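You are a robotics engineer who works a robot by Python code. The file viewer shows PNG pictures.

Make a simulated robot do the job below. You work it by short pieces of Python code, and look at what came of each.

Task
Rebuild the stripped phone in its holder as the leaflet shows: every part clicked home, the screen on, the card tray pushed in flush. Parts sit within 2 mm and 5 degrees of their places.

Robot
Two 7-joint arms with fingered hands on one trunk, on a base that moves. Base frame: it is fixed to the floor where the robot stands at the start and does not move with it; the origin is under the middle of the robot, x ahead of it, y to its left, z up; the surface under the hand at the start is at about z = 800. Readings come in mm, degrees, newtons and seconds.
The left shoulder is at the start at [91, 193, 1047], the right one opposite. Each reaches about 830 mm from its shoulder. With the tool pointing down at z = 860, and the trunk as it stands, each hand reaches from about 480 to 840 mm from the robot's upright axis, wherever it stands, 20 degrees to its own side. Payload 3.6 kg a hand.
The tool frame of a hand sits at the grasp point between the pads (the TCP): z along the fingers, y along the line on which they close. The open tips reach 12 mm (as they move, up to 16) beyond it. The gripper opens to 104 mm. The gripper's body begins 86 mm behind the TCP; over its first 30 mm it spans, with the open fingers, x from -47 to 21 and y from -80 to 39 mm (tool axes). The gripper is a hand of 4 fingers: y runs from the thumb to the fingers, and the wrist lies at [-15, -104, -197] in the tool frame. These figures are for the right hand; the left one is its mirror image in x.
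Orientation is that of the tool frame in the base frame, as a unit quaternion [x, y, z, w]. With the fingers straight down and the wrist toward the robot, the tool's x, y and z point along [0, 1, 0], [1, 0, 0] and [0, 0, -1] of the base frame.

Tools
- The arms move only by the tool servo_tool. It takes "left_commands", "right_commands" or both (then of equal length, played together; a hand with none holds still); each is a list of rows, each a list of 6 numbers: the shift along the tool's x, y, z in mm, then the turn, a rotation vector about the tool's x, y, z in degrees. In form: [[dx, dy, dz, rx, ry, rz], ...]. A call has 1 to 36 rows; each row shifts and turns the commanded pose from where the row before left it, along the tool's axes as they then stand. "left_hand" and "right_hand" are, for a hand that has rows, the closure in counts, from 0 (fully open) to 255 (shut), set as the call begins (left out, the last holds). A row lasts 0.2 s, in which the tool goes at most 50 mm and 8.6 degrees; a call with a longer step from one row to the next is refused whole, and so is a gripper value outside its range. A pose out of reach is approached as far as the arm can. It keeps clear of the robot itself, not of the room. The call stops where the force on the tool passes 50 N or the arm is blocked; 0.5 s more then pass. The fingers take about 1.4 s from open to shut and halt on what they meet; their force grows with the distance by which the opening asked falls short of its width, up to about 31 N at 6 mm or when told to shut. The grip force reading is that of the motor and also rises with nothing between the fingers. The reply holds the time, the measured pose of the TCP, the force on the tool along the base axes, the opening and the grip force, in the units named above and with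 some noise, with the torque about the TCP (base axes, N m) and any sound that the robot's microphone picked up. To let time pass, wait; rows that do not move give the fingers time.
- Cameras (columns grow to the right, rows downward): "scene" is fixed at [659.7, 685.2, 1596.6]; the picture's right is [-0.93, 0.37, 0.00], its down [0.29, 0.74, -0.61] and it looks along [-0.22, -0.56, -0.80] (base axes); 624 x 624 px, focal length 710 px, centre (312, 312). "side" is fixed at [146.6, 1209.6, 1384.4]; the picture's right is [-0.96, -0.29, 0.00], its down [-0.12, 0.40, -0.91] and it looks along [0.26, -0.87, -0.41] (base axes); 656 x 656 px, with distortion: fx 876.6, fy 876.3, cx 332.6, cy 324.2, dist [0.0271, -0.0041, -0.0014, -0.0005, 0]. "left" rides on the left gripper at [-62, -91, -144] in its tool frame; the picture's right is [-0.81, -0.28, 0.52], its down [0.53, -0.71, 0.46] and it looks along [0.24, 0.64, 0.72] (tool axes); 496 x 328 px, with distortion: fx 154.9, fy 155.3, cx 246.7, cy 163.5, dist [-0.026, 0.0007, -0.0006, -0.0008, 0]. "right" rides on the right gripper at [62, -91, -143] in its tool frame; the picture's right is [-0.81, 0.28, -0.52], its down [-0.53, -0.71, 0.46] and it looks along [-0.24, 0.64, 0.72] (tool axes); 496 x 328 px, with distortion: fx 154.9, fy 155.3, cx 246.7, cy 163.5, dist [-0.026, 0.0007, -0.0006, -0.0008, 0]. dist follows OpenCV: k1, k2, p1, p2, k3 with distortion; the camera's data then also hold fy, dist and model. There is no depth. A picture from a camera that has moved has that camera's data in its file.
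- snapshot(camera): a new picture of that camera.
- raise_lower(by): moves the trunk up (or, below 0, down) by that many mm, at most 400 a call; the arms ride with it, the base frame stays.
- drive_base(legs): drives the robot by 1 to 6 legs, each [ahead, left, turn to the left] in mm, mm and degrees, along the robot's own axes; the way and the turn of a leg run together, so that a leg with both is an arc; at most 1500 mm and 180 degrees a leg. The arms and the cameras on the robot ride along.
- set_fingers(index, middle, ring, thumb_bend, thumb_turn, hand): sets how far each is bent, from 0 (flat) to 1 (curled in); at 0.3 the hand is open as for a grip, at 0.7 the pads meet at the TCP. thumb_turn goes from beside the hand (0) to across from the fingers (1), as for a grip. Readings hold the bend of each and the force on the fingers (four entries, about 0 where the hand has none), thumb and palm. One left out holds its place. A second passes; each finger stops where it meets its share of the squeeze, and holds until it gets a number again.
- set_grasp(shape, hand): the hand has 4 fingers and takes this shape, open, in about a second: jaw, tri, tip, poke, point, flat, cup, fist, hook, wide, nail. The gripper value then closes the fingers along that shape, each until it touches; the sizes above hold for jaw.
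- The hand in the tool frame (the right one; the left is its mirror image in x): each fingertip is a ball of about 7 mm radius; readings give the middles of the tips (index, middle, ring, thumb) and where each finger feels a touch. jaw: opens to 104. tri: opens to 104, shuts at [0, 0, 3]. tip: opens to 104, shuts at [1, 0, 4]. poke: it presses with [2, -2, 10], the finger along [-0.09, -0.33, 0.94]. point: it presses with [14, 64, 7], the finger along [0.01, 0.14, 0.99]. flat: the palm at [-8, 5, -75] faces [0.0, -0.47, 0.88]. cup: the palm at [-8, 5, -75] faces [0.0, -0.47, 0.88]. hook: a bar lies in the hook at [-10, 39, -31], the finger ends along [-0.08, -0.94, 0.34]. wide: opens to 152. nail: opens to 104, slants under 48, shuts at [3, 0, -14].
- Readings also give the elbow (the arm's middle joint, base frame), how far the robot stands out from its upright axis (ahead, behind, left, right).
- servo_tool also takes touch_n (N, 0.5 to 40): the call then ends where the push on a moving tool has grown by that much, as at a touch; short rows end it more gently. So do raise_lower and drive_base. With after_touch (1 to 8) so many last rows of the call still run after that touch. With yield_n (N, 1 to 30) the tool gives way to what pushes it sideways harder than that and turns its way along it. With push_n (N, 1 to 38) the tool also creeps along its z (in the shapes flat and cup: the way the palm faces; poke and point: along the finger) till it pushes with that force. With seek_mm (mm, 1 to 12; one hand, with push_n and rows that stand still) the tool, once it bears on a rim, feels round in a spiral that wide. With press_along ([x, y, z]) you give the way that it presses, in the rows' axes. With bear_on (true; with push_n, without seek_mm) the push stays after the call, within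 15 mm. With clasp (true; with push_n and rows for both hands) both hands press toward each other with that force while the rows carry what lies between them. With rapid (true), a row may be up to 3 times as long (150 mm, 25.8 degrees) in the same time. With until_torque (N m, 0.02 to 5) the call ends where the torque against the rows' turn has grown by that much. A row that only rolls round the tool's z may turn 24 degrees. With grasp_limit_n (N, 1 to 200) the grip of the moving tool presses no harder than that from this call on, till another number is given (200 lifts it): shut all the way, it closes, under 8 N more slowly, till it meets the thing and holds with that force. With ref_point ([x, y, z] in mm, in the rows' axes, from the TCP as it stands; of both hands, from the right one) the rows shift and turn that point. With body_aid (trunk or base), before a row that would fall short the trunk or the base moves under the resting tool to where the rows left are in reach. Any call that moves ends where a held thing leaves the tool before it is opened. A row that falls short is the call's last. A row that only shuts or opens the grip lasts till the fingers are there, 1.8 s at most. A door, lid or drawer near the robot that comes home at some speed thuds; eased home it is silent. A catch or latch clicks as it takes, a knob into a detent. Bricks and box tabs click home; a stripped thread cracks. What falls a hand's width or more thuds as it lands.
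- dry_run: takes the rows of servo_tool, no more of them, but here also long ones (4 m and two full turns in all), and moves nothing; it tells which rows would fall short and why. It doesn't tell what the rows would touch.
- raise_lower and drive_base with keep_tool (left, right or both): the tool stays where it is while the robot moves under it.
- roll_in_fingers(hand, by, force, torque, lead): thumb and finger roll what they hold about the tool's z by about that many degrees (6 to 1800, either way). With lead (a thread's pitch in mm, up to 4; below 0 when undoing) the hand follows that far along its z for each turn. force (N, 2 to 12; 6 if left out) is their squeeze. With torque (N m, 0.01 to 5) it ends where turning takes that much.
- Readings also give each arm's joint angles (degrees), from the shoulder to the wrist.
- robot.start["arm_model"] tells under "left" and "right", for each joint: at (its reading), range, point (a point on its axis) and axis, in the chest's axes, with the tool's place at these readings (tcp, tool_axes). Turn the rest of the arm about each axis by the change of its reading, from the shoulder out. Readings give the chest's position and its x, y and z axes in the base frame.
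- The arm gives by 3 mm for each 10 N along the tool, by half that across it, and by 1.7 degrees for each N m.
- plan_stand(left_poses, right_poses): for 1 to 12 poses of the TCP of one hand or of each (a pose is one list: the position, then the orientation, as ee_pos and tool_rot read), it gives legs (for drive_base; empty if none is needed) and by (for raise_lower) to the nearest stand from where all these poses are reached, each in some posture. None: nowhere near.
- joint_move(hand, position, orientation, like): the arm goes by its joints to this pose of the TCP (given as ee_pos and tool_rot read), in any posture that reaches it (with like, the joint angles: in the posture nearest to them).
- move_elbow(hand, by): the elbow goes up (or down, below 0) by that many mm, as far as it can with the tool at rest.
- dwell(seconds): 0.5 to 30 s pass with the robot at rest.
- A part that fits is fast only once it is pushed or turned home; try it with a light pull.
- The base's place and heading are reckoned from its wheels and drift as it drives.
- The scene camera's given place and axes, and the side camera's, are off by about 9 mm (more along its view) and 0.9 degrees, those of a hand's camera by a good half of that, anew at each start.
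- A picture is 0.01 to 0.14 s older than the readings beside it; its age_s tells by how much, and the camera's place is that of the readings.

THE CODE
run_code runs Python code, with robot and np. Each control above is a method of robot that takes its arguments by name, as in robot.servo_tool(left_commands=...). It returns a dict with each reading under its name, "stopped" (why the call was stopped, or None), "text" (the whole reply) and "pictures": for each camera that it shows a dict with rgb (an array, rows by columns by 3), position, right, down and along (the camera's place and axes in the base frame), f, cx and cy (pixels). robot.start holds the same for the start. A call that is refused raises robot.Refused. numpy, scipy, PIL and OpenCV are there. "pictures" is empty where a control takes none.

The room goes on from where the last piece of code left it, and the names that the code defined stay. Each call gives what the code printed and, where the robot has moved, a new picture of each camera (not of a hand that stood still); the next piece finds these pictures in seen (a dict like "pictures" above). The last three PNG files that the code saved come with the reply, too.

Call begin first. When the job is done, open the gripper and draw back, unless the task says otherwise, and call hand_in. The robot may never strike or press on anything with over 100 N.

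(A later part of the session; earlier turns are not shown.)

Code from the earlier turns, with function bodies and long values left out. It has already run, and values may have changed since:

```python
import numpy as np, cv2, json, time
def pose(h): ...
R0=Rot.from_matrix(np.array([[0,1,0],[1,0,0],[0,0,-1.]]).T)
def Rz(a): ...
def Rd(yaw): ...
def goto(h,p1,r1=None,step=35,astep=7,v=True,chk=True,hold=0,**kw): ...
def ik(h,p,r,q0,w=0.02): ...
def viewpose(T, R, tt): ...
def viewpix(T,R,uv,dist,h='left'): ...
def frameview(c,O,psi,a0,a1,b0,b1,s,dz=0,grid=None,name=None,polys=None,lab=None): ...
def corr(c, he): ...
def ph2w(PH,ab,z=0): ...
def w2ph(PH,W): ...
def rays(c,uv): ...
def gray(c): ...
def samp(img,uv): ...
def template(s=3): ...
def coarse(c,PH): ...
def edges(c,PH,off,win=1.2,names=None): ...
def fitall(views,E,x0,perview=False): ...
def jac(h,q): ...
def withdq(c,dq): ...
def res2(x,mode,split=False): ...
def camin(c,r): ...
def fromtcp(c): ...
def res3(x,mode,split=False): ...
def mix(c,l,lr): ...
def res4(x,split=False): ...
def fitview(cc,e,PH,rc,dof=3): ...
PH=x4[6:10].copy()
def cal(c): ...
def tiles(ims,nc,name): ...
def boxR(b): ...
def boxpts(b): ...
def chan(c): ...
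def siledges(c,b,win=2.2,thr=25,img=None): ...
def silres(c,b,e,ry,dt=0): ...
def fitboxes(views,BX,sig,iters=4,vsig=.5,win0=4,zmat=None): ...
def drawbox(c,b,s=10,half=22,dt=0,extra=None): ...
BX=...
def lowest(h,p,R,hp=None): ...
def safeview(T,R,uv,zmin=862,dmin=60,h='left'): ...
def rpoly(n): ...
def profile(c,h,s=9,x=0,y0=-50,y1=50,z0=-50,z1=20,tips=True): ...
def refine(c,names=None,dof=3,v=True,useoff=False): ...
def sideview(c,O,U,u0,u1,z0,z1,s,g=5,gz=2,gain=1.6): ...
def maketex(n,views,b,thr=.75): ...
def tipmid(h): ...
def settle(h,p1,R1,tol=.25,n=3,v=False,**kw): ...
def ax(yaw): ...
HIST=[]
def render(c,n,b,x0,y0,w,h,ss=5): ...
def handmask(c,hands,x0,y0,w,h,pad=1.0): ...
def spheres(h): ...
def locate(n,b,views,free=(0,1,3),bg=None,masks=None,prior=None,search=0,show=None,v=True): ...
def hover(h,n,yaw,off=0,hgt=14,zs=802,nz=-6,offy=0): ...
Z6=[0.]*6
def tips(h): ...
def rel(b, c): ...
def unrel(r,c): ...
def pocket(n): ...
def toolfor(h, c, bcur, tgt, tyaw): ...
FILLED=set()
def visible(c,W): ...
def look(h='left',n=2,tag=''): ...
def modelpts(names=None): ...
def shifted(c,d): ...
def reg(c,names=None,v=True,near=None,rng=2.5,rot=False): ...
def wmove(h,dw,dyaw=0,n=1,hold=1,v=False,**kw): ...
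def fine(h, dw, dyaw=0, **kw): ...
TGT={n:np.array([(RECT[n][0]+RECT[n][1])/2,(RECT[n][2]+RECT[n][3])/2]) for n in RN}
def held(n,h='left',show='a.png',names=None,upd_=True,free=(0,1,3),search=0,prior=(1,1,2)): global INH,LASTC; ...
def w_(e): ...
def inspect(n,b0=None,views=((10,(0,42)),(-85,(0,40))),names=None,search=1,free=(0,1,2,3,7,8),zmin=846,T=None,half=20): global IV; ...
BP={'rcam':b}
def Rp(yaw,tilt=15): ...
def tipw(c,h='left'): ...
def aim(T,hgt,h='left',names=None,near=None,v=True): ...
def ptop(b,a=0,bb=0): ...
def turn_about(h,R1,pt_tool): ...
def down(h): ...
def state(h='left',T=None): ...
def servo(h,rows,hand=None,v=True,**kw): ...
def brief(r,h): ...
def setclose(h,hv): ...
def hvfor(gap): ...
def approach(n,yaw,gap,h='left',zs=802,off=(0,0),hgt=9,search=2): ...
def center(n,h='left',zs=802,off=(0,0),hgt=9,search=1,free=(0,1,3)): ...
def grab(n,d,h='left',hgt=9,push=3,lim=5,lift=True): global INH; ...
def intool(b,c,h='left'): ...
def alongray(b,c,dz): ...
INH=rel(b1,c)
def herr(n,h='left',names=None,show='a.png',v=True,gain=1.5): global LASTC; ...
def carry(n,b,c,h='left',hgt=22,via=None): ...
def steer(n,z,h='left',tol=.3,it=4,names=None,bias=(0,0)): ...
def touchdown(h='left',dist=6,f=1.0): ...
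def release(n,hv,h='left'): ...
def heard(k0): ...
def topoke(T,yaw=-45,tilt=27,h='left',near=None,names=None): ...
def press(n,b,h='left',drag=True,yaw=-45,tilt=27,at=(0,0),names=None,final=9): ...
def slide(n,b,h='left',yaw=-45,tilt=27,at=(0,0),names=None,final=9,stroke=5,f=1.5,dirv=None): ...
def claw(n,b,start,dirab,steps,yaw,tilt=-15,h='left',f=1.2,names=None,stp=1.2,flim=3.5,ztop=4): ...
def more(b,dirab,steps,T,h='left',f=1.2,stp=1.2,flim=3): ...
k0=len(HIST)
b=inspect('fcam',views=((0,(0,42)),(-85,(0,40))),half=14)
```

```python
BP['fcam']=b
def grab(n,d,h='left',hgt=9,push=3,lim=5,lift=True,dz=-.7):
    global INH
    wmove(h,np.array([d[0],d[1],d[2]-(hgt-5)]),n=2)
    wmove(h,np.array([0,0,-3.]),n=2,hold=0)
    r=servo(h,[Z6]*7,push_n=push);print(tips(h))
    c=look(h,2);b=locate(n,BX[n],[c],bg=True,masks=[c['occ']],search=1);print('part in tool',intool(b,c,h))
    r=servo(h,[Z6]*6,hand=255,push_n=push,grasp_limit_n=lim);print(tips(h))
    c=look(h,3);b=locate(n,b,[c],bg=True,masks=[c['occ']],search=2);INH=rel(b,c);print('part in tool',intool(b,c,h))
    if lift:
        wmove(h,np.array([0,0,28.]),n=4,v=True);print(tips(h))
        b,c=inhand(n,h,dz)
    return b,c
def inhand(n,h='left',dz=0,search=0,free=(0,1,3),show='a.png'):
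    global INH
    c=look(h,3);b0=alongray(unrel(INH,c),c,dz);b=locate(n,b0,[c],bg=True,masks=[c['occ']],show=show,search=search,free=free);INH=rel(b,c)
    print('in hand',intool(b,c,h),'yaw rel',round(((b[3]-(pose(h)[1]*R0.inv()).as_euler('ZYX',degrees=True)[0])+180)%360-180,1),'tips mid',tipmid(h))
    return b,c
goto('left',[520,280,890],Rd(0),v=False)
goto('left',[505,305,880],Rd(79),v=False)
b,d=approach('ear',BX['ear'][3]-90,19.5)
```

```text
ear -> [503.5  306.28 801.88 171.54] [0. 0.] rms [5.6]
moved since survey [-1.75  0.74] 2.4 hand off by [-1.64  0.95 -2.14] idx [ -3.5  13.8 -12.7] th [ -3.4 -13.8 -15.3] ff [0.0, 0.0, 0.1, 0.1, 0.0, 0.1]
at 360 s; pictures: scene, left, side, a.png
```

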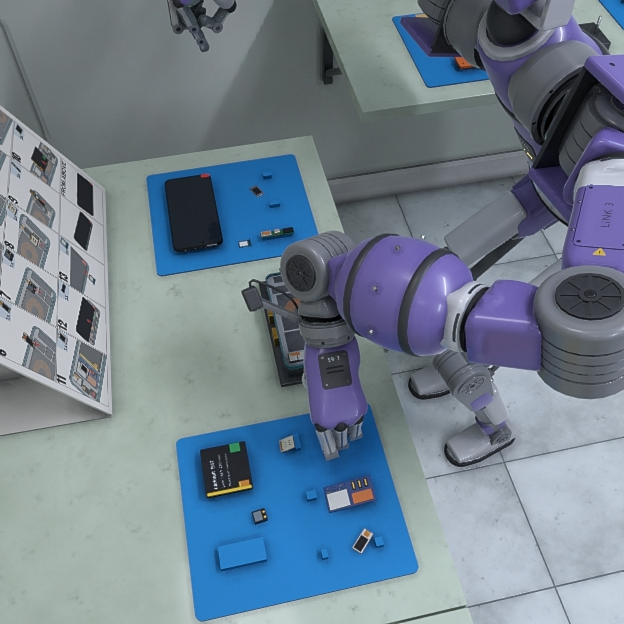

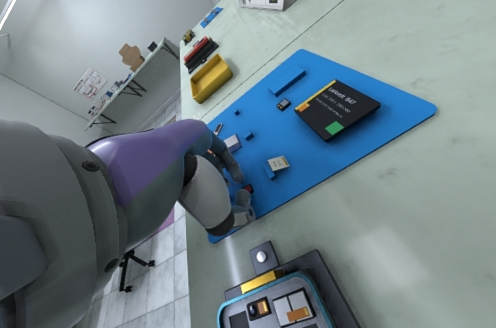

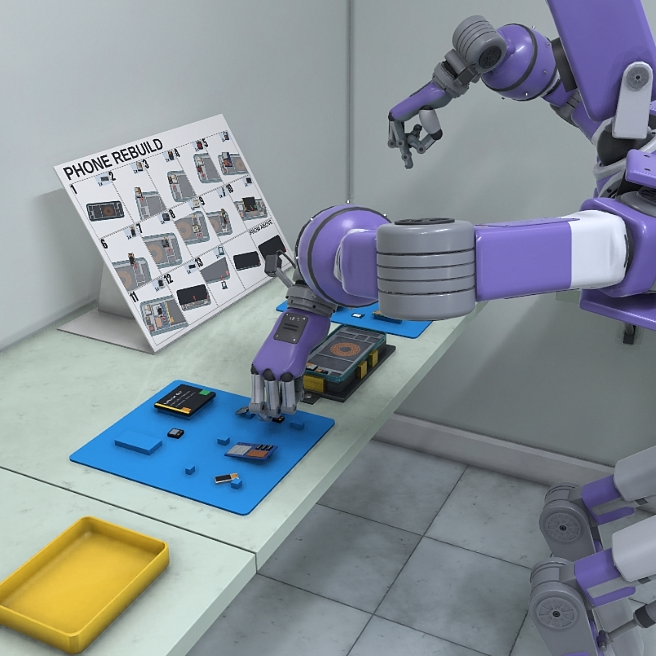

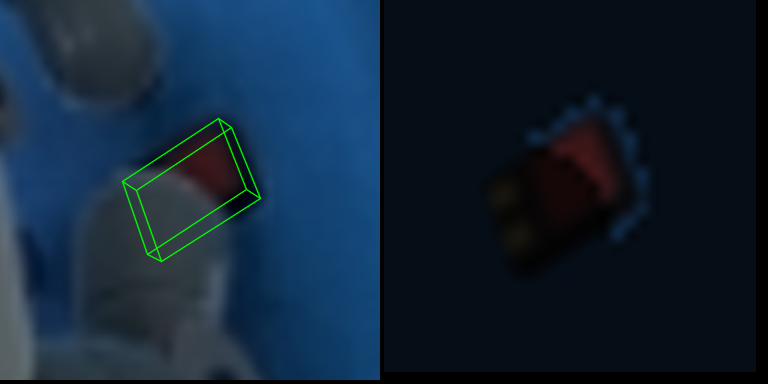

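```python
def grab(n,d,h='left',hgt=9,push=3,lim=5,lift=True,dz=-.7,hv=255):
    global INH
    wmove(h,np.array([d[0],d[1],d[2]-(hgt-5)]),n=2)
    wmove(h,np.array([0,0,-3.]),n=2,hold=0)
    r=servo(h,[Z6]*7,push_n=push);print(tips(h))
    c=look(h,2);b=locate(n,BX[n],[c],bg=True,masks=[c['occ']],search=1);print('part in tool',intool(b,c,h))
    r=servo(h,[Z6]*6,hand=hv,push_n=push,grasp_limit_n=lim);print(tips(h))
    c=look(h,3);b=locate(n,b,[c],bg=True,masks=[c['occ']],search=2);INH=rel(b,c);print('part in tool',intool(b,c,h))
    if lift:
        wmove(h,np.array([0,0,28.]),n=4,v=True);print(tips(h))
        b,c=inhand(n,h,dz)
    return b,c
b,c=grab('ear',d*[.7,.7,1],hv=246)
```

```text
t=363.9 pos=[501.2, 307.6, 796.3] F=[-0.5, 1.0, 3.3] w=12.4 gf=0.1 meanF=[-0.34, -0.01, 2.59] | left_touch: [[-6.0, 13.4, -7.0], None, None, None]
idx [ -2.1  12.6 -14. ] th [ -2.3 -13.8 -16.5] ff [2.9, 0.0, 0.0, 0.0, 0.0, 0.0]
ear -> [504.   306.59 801.88 170.44] [0. 0.] rms [7.3]
part in tool [-2.82 -0.85 -5.93]
t=365.5 pos=[501.4, 307.5, 795.8] F=[0.9, 0.2, 2.7] w=8.9 gf=5.2 meanF=[0.33, 0.37, 2.49] | left_touch: [[-1.5, 8.3, -9.1], None, None, [0.1, -6.2, -10.6]]
idx [ -2.7  11.2 -14.4] th [ -3.  -12.2 -15.7] ff [5.3, 0.1, 0.0, 0.0, 3.8, 0.0]
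ear -> [504.87 307.12 801.88 171.65] [0. 0.] rms [5.8]
part in tool [-3.03  0.08 -6.35]
t=366.8 pos=[501.6, 307.4, 822.7] F=[0.8, 0.0, -0.4] w=8.5 gf=5.2 | left_touch: [[-0.9, 5.4, -9.2], None, None, [-0.1, -5.5, -8.7]]
idx [ -2.7  11.2 -14.4] th [ -3.  -12.2 -15.7] ff [2.9, 0.0, 0.1, 0.1, 2.9, 0.0]
ear -> [504.42 307.3  828.31 171.83] [-0.12  0.01] rms [7.8]
in hand [-2.9   0.03 -5.65] yaw rel 92.4 tips mid [ -2.85  -0.5  -15.05]
at 367 s; pictures: scene, left, side, a.png
```

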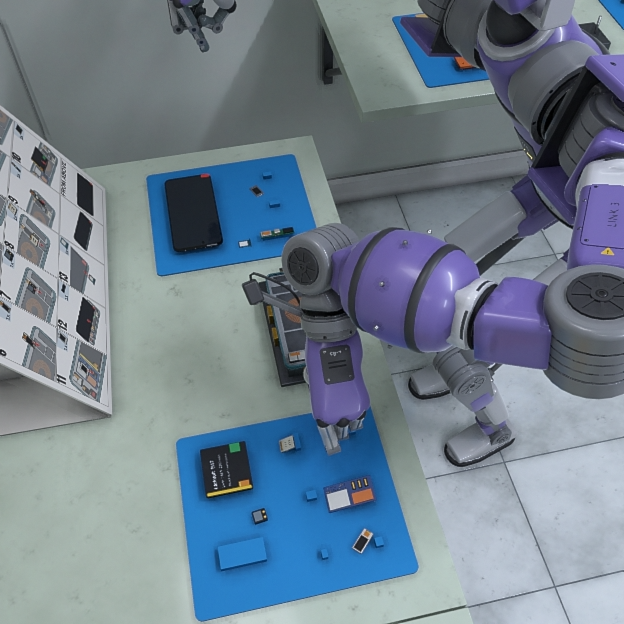

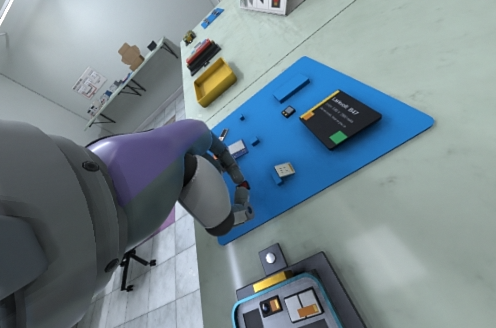

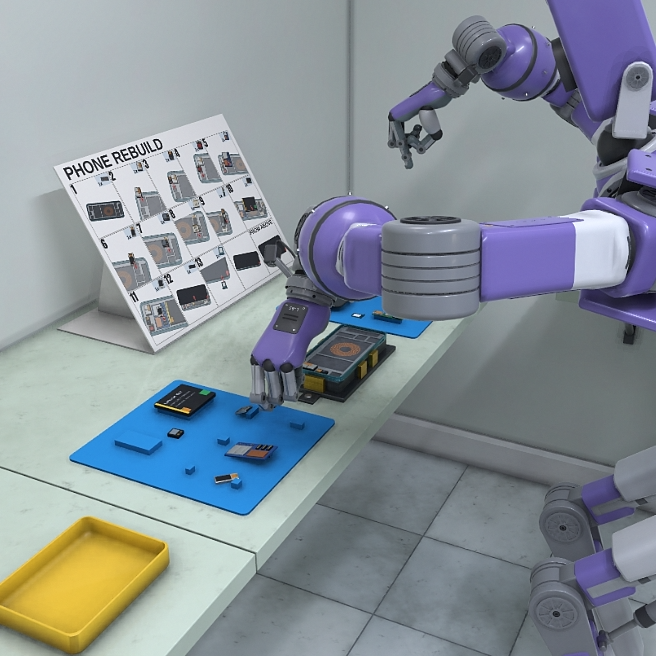

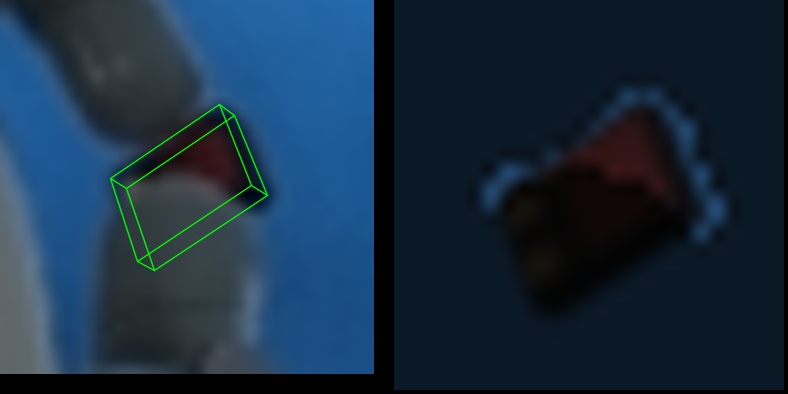

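```python
goto('left',[540,270,870],Rd(50),v=False,step=25)
goto('left',[585,175,850],Rd(-10),v=False,step=25)
goto('left',[585,175,803],Rd(-10),v=False,step=12,hold=1)
b,c=inhand('ear');c=reg(c);print(unrel(INH,c))
wmove('left',np.array([0,0,-12.]),n=15,hold=0,touch_n=1.2,v=True);c=reg(look());print('at touch',unrel(INH,c))
wmove('left',np.array([0,0,4.]),n=2)
servo('left',[Z6]*4,hand=246,grasp_limit_n=1.5);print(tips('left'))
b,c=inhand('ear');c=reg(c);b0=unrel(INH,c);print('before',b0,intool(b0,c))
servo('left',[Z6]*3,hand=hvfor(20));print(tips('left'))
c=reg(look(n=3));b1=b0.copy();b1[2]=800.2;b1[7:]=0
b1=locate('ear',b1,[c],bg=True,masks=[c['occ']],search=2);print('after',intool(b1,c))
wmove('left',np.array([0,0,8.]),n=2,hold=0);wmove('left',np.array([-10,30,12.]),n=2)
c=reg(look(n=3));b2=locate('ear',b1,[c],bg=True,masks=[c['occ']],search=1,show='a.png');print('shift in tool axes',pose('left')[1].inv().apply(b2[:3]-b0[:3]),b2[3]-b0[3])
```

```text
ear -> [584.76 172.75 806.49  81.04] [ 0.08 -0.25] rms [5.7]
in hand [-3.21 -0.46 -5.62] yaw rel 91.1 tips mid [ -2.85  -0.5  -15.05]
reg n 237 of 237 shift [-0.29  0.29  1.08] med 0.07
[584.47 173.04 807.57  81.04  14.3   10.4    3.     0.08  -0.25]
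t=375.0 pos=[585.2, 174.4, 792.1] F=[0.1, 0.6, 0.8] w=8.5 gf=5.3 STOP: stopped in row 14 (left hand): the force on the tool changed by as much as was asked; the commanded pose now l | left_touch: [[-1.2, 5.0, -9.5], None, None, [-0.1, -5.5, -8.7]]
reg n 223 of 226 shift [-0.08  1.82  1.19] med 0.07
at touch [584.65 173.14 798.95  81.02  14.3   10.4    3.     0.21  -0.25]
t=377.2 pos=[583.8, 174.6, 798.4] F=[-0.2, -0.5, 0.7] w=7.4 gf=1.5 meanF=[0.1, 0.22, 0.01] | left_touch: [[0.4, 4.5, -7.7], None, None, [2.4, -6.4, -8.9]]
idx [ -3.3  10.  -13.3] th [ -1.6 -11.4 -14.2] ff [0.8, 0.0, 0.0, 0.0, 0.8, 0.0]
ear -> [582.4  171.57 803.07  75.84] [ 0.21 -0.26] rms [7.1]
in hand [-3.39 -1.77 -5.64] yaw rel 85.9 tips mid [ -2.45  -0.7  -13.75]
reg n 234 of 238 shift [ 0.49  0.88 -0.29] med 0.08
before [582.9  172.45 802.78  75.84  14.3   10.4    3.     0.21  -0.26] [-3.39 -1.77 -5.64]
t=378.3 pos=[583.8, 174.7, 798.4] F=[-0.7, -0.7, -0.1] w=11.6 gf=0.1 meanF=[0.05, -0.03, -0.01]
idx [ -3.   14.  -13.5] th [ -1.6 -13.4 -14.6] ff [0.1, 0.0, 0.1, 0.0, 0.1, 0.0]
reg n 234 of 237 shift [ 0.5   0.86 -0.28] med 0.08
ear -> [583.7  173.37 800.2   79.91] [0. 0.] rms [4.7]
after [-2.36 -1.15 -3.06]
reg n 329 of 332 shift [0.29 0.99 0.34] med 0.08
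ear -> [583.43 173.49 800.2   79.75] [0. 0.] rms [9.4]
shift in tool axes [1.14 0.35 2.58] 3.911199762082674
at 380 s; pictures: scene, left, side, a.png
```

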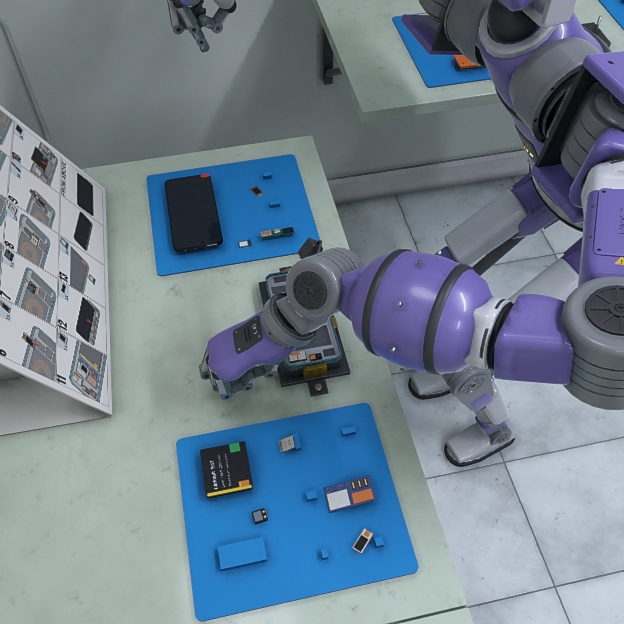

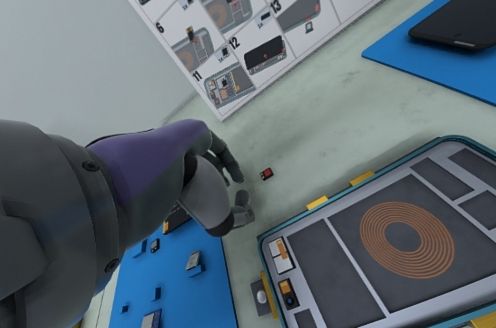

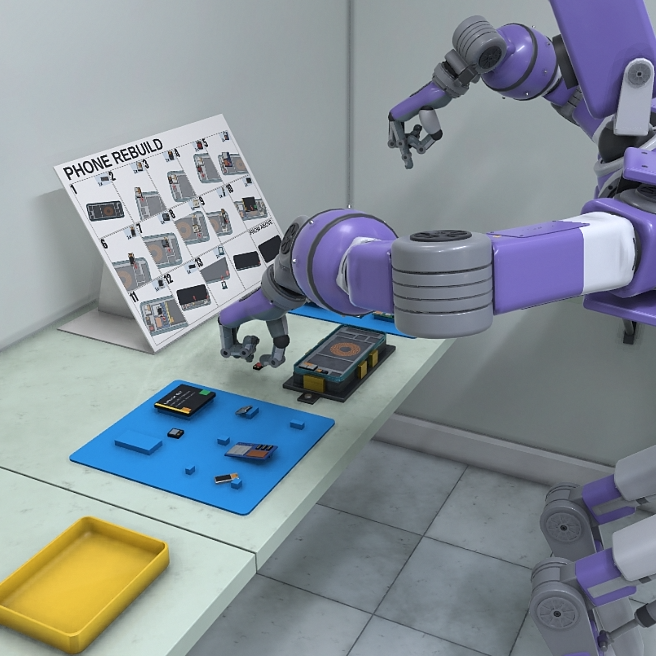

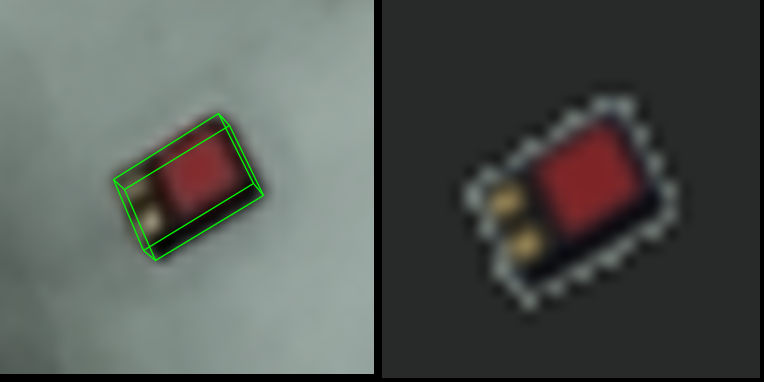

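```python
BX['ear']=b2
goto('left',[585,175,870],Rd(80),v=False)
b,d=approach('ear',b2[3],22.5,zs=800)
assert np.linalg.norm(d[:2])<3.5
b,c=grab('ear',d*[.7,.7,1])
```

```text
ear -> [584.41 171.43 800.2   79.7 ] [0. 0.] rms [9.3]
moved since survey [ 0.97 -2.06] -0.0 hand off by [ 1.37 -1.94 -0.11] idx [ -2.9  15.1 -13.9] th [ -2.1 -16.4 -14.7] ff [0.0, 0.0, 0.1, 0.1, 0.0, 0.0]
t=389.3 pos=[582.0, 173.7, 793.3] F=[0.1, 1.0, 2.7] w=15.5 gf=0.0 meanF=[-0.2, 0.2, 1.75] | left_touch: [[-6.5, 15.1, -7.5], None, None, None]
idx [ -2.5  13.5 -14. ] th [ -3.  -15.9 -14.7] ff [3.1, 0.0, 0.0, 0.1, 0.0, 0.0]
ear -> [584.35 172.66 800.2   81.14] [0. 0.] rms [5.8]
part in tool [-2.24 -1.49 -7.26]
t=391.1 pos=[582.2, 173.2, 793.7] F=[-0.7, 0.9, 2.6] w=11.2 gf=5.3 meanF=[0.16, 0.57, 2.77] | left_touch: [[-2.0, 9.3, -8.7], None, None, [-0.9, -8.4, -9.2]]
idx [ -3.2  12.3 -14. ] th [ -2.5 -13.4 -15.3] ff [5.7, 0.0, 0.0, 0.0, 4.0, 0.0]
ear -> [584.72 172.49 800.2   80.59] [0. 0.] rms [4.1]
part in tool [-2.27 -1.11 -6.94]
t=392.5 pos=[581.0, 173.5, 820.1] F=[-0.8, 0.7, 0.4] w=10.4 gf=5.0 | left_touch: [[-0.8, 6.9, -8.9], None, None, [0.6, -8.5, -8.2]]
idx [ -3.4  11.9 -12. ] th [ -2.5 -13.4 -15.3] ff [3.7, 0.1, 0.0, 0.0, 3.7, 0.0]
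ear -> [584.13 171.86 826.5   82.46] [0.11 0.08] rms [8.5]
in hand [-2.55 -1.14 -6.23] yaw rel 3.1 tips mid [ -2.95  -0.75 -13.65]
at 393 s; pictures: scene, left, side, a.png
```

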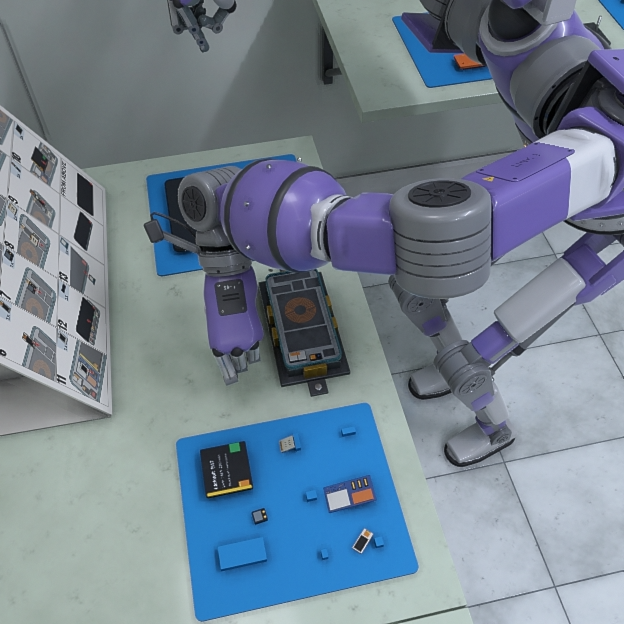

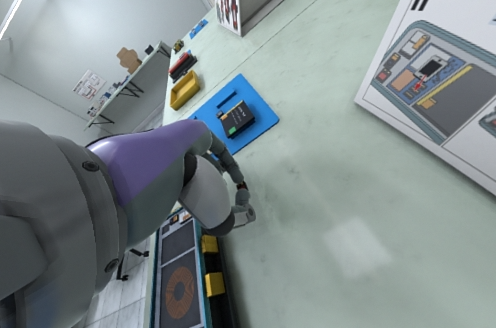

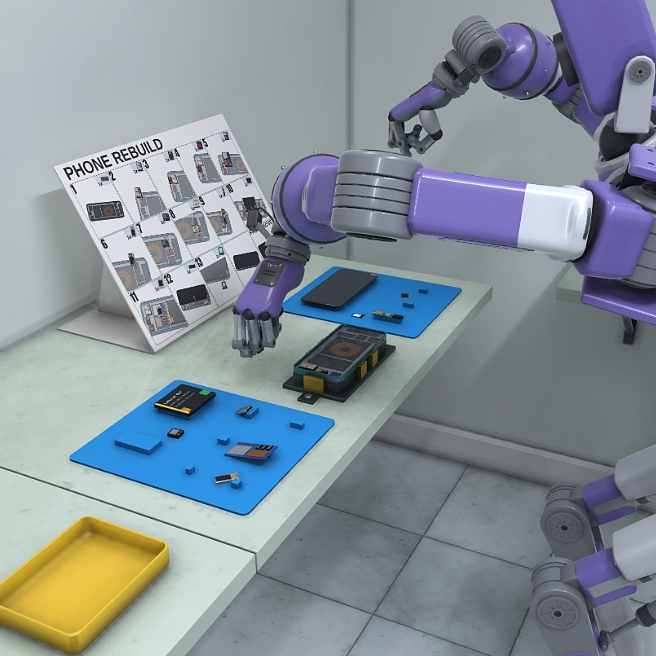

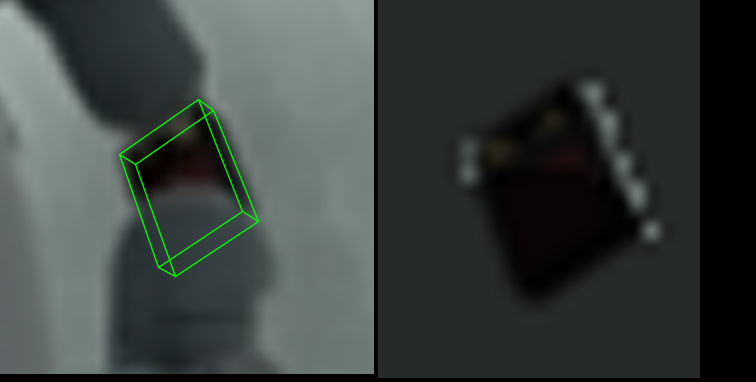

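```python
b=alongray(b,c,-.9);b[3]-=1.5;INH=rel(b,c);print(intool(b,c))
def steer(n,z,h='left',tol=.35,it=12,names=None,bias=(0,0),ztol=.7,errf=None):
    errf=errf or (lambda: herr(n,h,names,v=False))
    cmd=np.zeros(3);off=[];tg=np.array([bias[0],bias[1],z]);log=[]
    for i in range(it+1):
        e,ey,b=errf();log.append(np.round(e-tg,1).tolist())
        if (np.hypot(*(e-tg)[:2])<tol+.02*i and abs(e[2]-z)<ztol and abs(ey)<.5) or i==it: break
        off.append(e-cmd);d=tg-np.mean(off[-5:],0)-cmd
        dy=-ey if abs(ey)>.3 else 0
        lever=b[:3]-LASTC['tcp'];fine(h,w_(d)-(Rz(dy).apply(lever)-lever),dy);cmd+=d
        if np.linalg.norm(d)>4: off=[]
    print('steer',log,'final',e,round(ey,2));return e,ey,b
carry('ear',b,c)
steer('ear',7,it=2,bias=(.5,-.3))
touchdown();e,ey,b=herr('ear')
```

```text
[-2.14 -0.52 -5.33]
to [458.23 210.96 842.18] [-10.64   0.1   -0.12]
t=398.2 pos=[456.1, 211.3, 840.9] F=[0.4, -0.5, 0.1] w=10.1 gf=5.1 | left_touch: [[0.1, 5.7, -9.2], None, None, [-0.1, -7.9, -7.6]]
idx [ -3.1  12.  -14.2] th [ -2.5 -13.4 -15.3] ff [3.8, 0.0, 0.0, 0.0, 3.9, 0.0]
steer [[-1.7, 1.9, 13.6], [0.2, 0.1, -1.1], [0.3, -0.0, 1.1]] final [ 0.76 -0.32  8.12] 0.23
t=402.4 pos=[459.2, 209.3, 824.6] F=[0.0, 0.1, 0.8] w=9.8 gf=5.3 STOP: stopped in row 9 (left hand): the force on the tool changed by as much as was asked; the commanded pose now li | left_touch: [[0.1, 7.2, -7.9], None, None, [0.7, -8.5, -7.6]]
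idx [ -4.1  12.4 -14.4] th [ -1.6 -13.7 -14.9] ff [4.0, 0.1, 0.1, 0.0, 4.3, 0.0]
ear err a,b,z [ 0.71 -0.25  4.04] yaw 0.23 tilt [0.43 0.42]
at 402 s; pictures: scene, left, side, a.png
```

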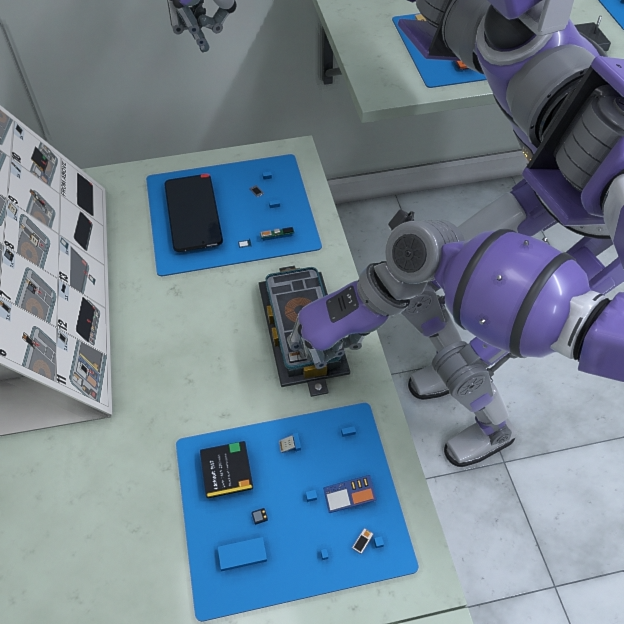

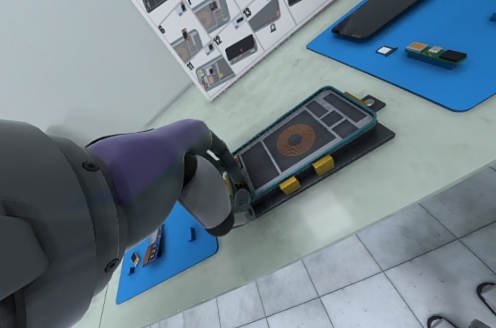

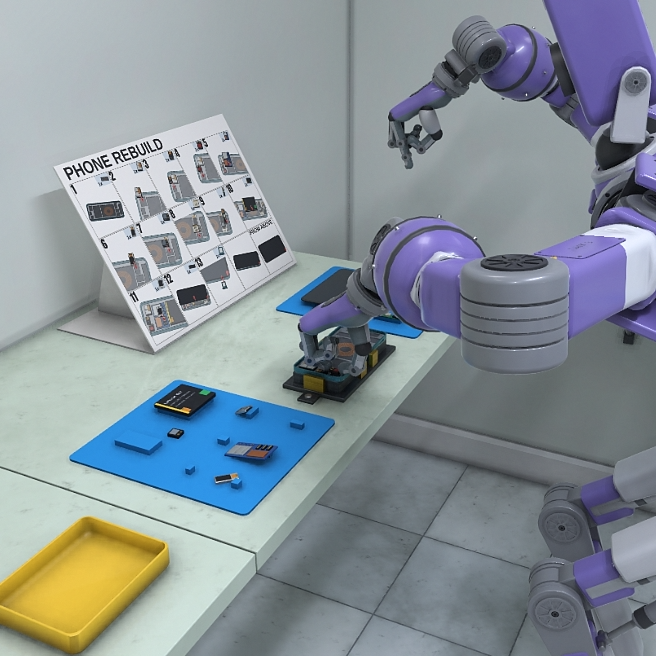

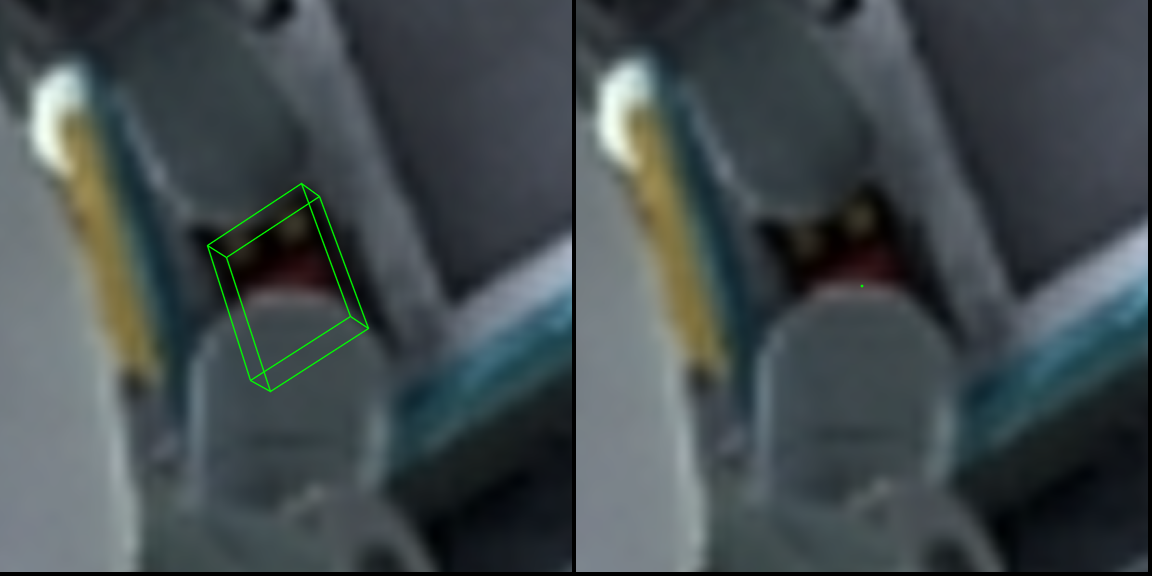

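```python
release('ear',hvfor(23))
FILLED.add('ear')
b=inspect('ear',views=((0,(0,42)),(-85,(0,40))),half=14);BP['ear']=b
```

```text
t=403.9 pos=[459.2, 209.3, 824.5] F=[0.2, 0.0, -0.7] w=15.4 gf=0.1 meanF=[-0.07, -0.03, -0.07]
idx [ -3.2  15.1 -14.3] th [ -2.9 -16.2 -14.9] ff [0.0, 0.0, 0.0, 0.0, 0.1, 0.0]
reg n 156 of 156 shift [ 0.05 -0.42  0.37] med 0.03
reg n 420 of 439 shift [-0.2  -0.33  0.13] med 0.03
ear in phone: err a,b,z [0.39 1.01 0.05] yaw -3.85 pitch,roll [-0.25 10.38]
at 411 s; pictures: scene, left, side, a.png, b.png
```

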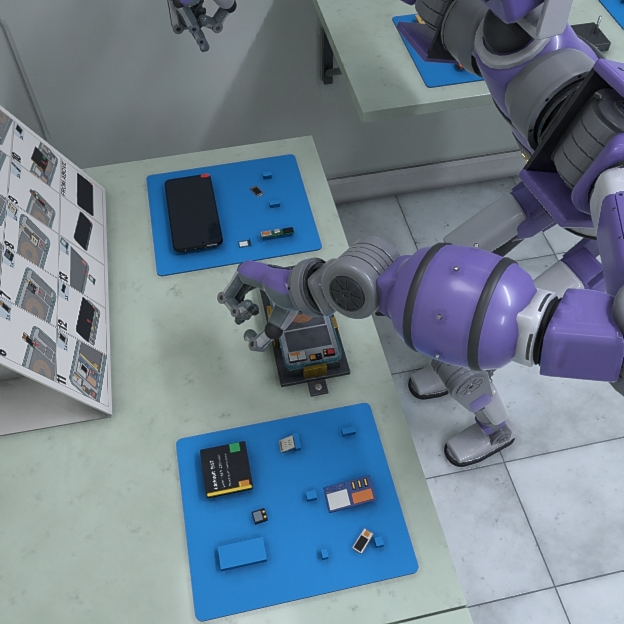

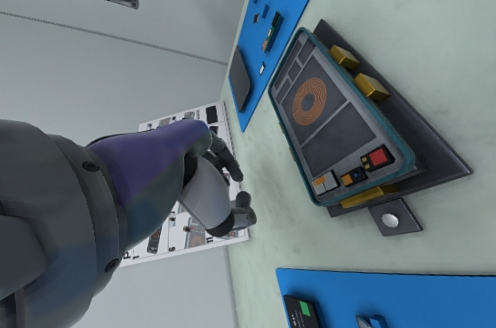

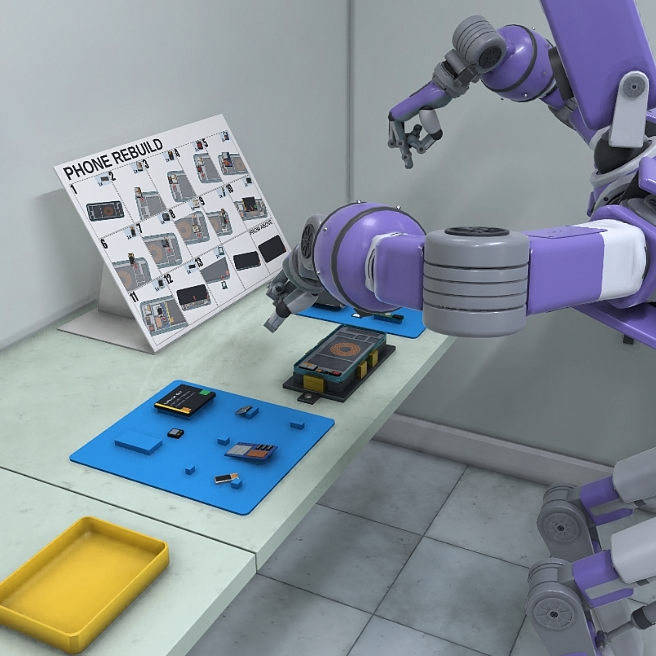

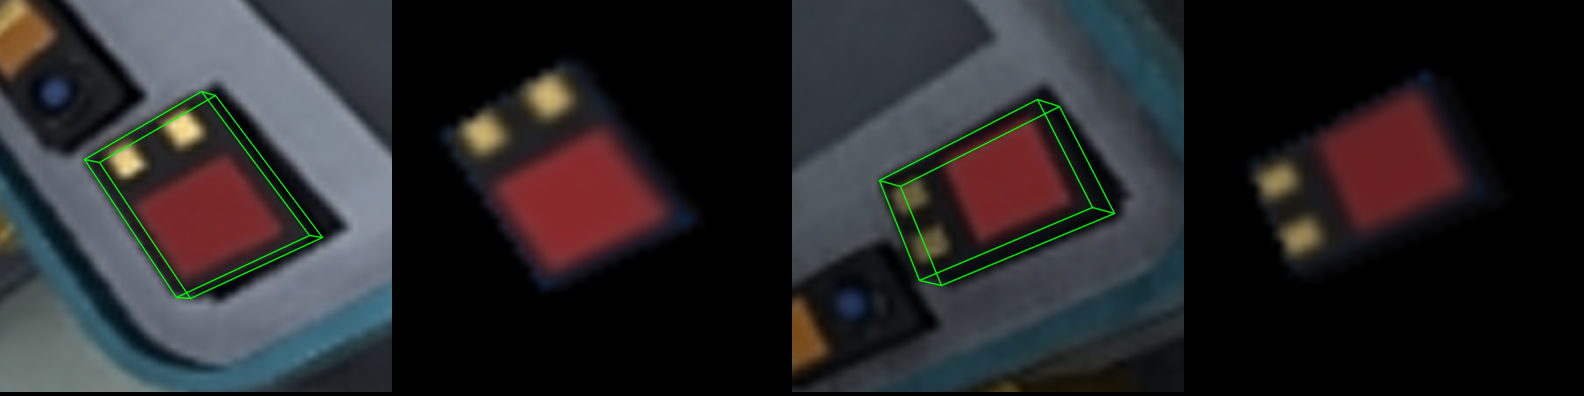

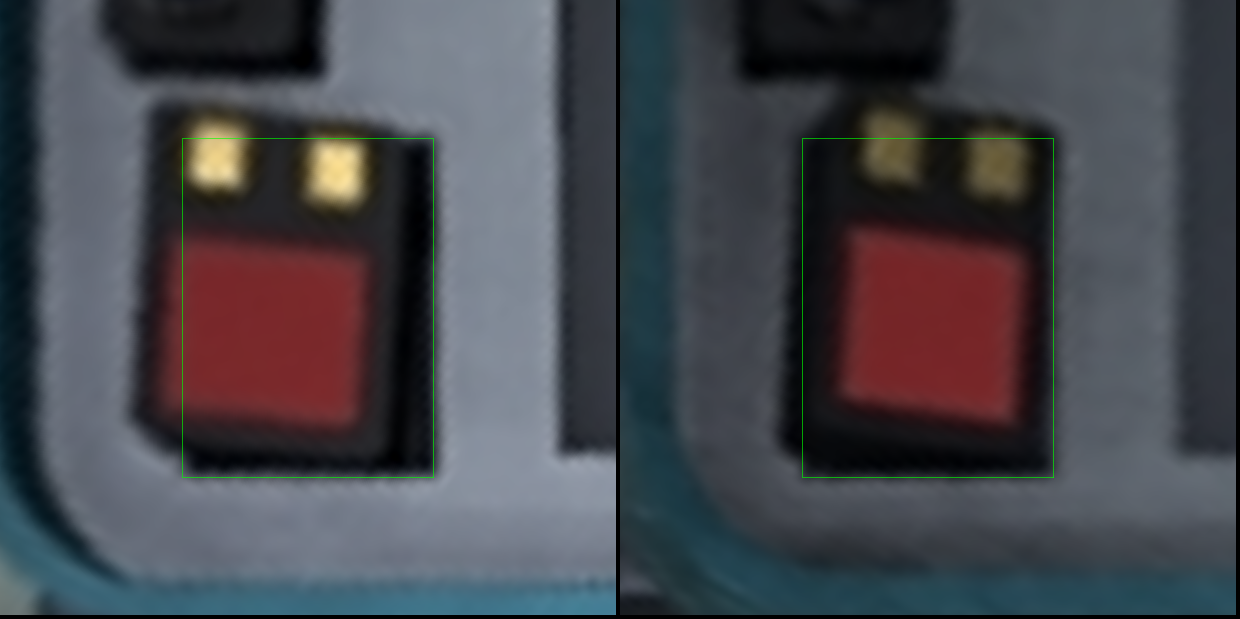

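```python
claw('ear',b,[-23.5,85.5],[0,-1],5,81,ztop=3.5)
```

```text
tip [-0.54  0.22  2.28] F [-0.71 -0.62 -0.3 ] 0.0 None
t=423.5 pos=[456.5, 217.1, 840.7] F=[0.3, -0.1, -0.1] w=0.2 gf=0.0
   tip [ 0.84 -0.59 -1.85] F [ 0.31 -0.05 -0.1 ] 0.0 None
t=424.7 pos=[455.8, 215.6, 838.3] F=[0.6, 0.8, 1.0] w=0.2 gf=0.2 meanF=[0.04, -0.38, 0.19] | left_touch: [[-0.8, 0.2, 8.3], None, None, None]
   tip [ 0.75 -3.27 -2.55] F [0.47 0.88 1.  ] 0.5 [[-0.8, 0.2, 8.3], None, None, None]
t=426.0 pos=[456.7, 213.2, 838.7] F=[0.3, -0.1, 2.8] w=0.2 gf=0.0 meanF=[-0.03, 0.86, 2.37] | left_touch: [[-0.3, 2.4, 9.8], None, None, None] | heard: snap
   tip [ 0.15 -2.91 -3.51] F [ 0.31 -0.05  2.8 ] 3.7 [[-0.3, 2.4, 9.8], None, None, None]
HEARD [(426.0, 'snap')]
at 426 s; pictures: scene, left, side, c.png
```

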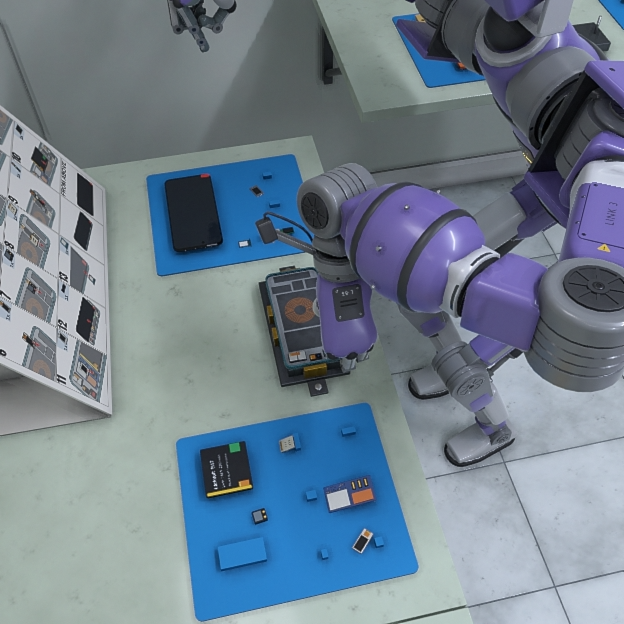

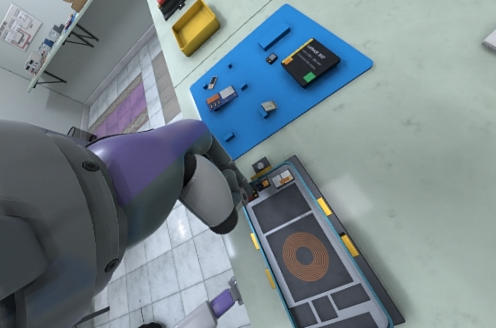

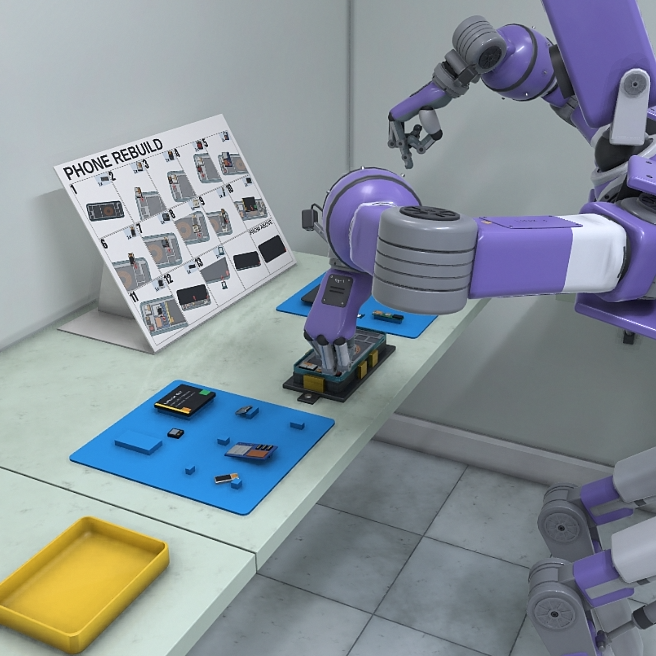

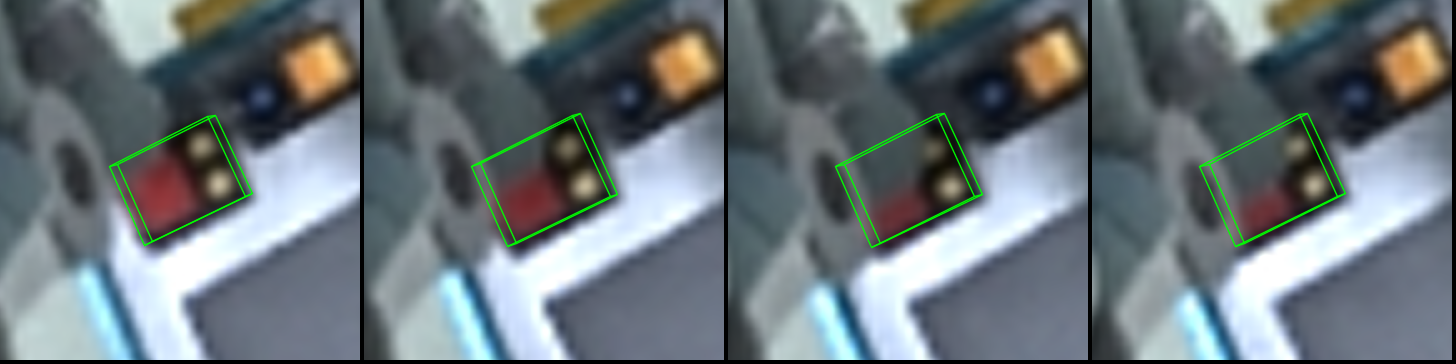

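```python
def confirm(n,ztop,at=(0,0),f=6,h='left',names=None):
    k0=len(HIST);wmove(h,np.array([0,0,6.]),n=2)
    aim(ph2w(PH,TGT[n]+np.array(at),ztop+1.5),2.5,h,names,near=TGT[n],v=False)
    wmove(h,np.array([0,0,-7.2]),n=12,hold=0,touch_n=1.5);servo(h,[Z6]*7,push_n=f,press_along=down(h));state(h)
    wmove(h,np.array([0,0,6.]),n=2,hold=0);wmove(h,np.array([0,0,32.]),n=2,hold=0);print(heard(k0))
confirm('ear',2,(0,-2.5))
b=inspect('ear',views=((0,(0,42)),(-85,(0,40))),half=14);BP['ear']=b
```

```text
t=429.6 pos=[455.0, 205.9, 841.6] F=[0.1, -0.5, 0.2] w=0.2 gf=0.0 STOP: stopped in row 8 (left hand): the force on the tool changed by as much as was asked; the commanded pose now li
t=431.5 pos=[456.3, 206.5, 839.5] F=[-1.5, 0.7, 6.5] w=0.2 gf=0.0 meanF=[-0.26, 1.34, 5.15] | left_touch: [[-4.7, 0.9, 10.2], None, None, None]
   tip [-21.84  75.41   3.54] F [-1.59  0.46  6.5 ] 6.8 [[-4.7, 0.9, 10.2], None, None, None]
[]
reg n 156 of 156 shift [ 0.71 -0.59  1.2 ] med 0.04
reg n 423 of 439 shift [ 0.01 -1.68 -0.23] med 0.03
ear in phone: err a,b,z [ 0.14  0.03 -0.76] yaw 0.18 pitch,roll [0.01 0.67]
at 440 s; pictures: scene, left, side, a.png, b.png
```

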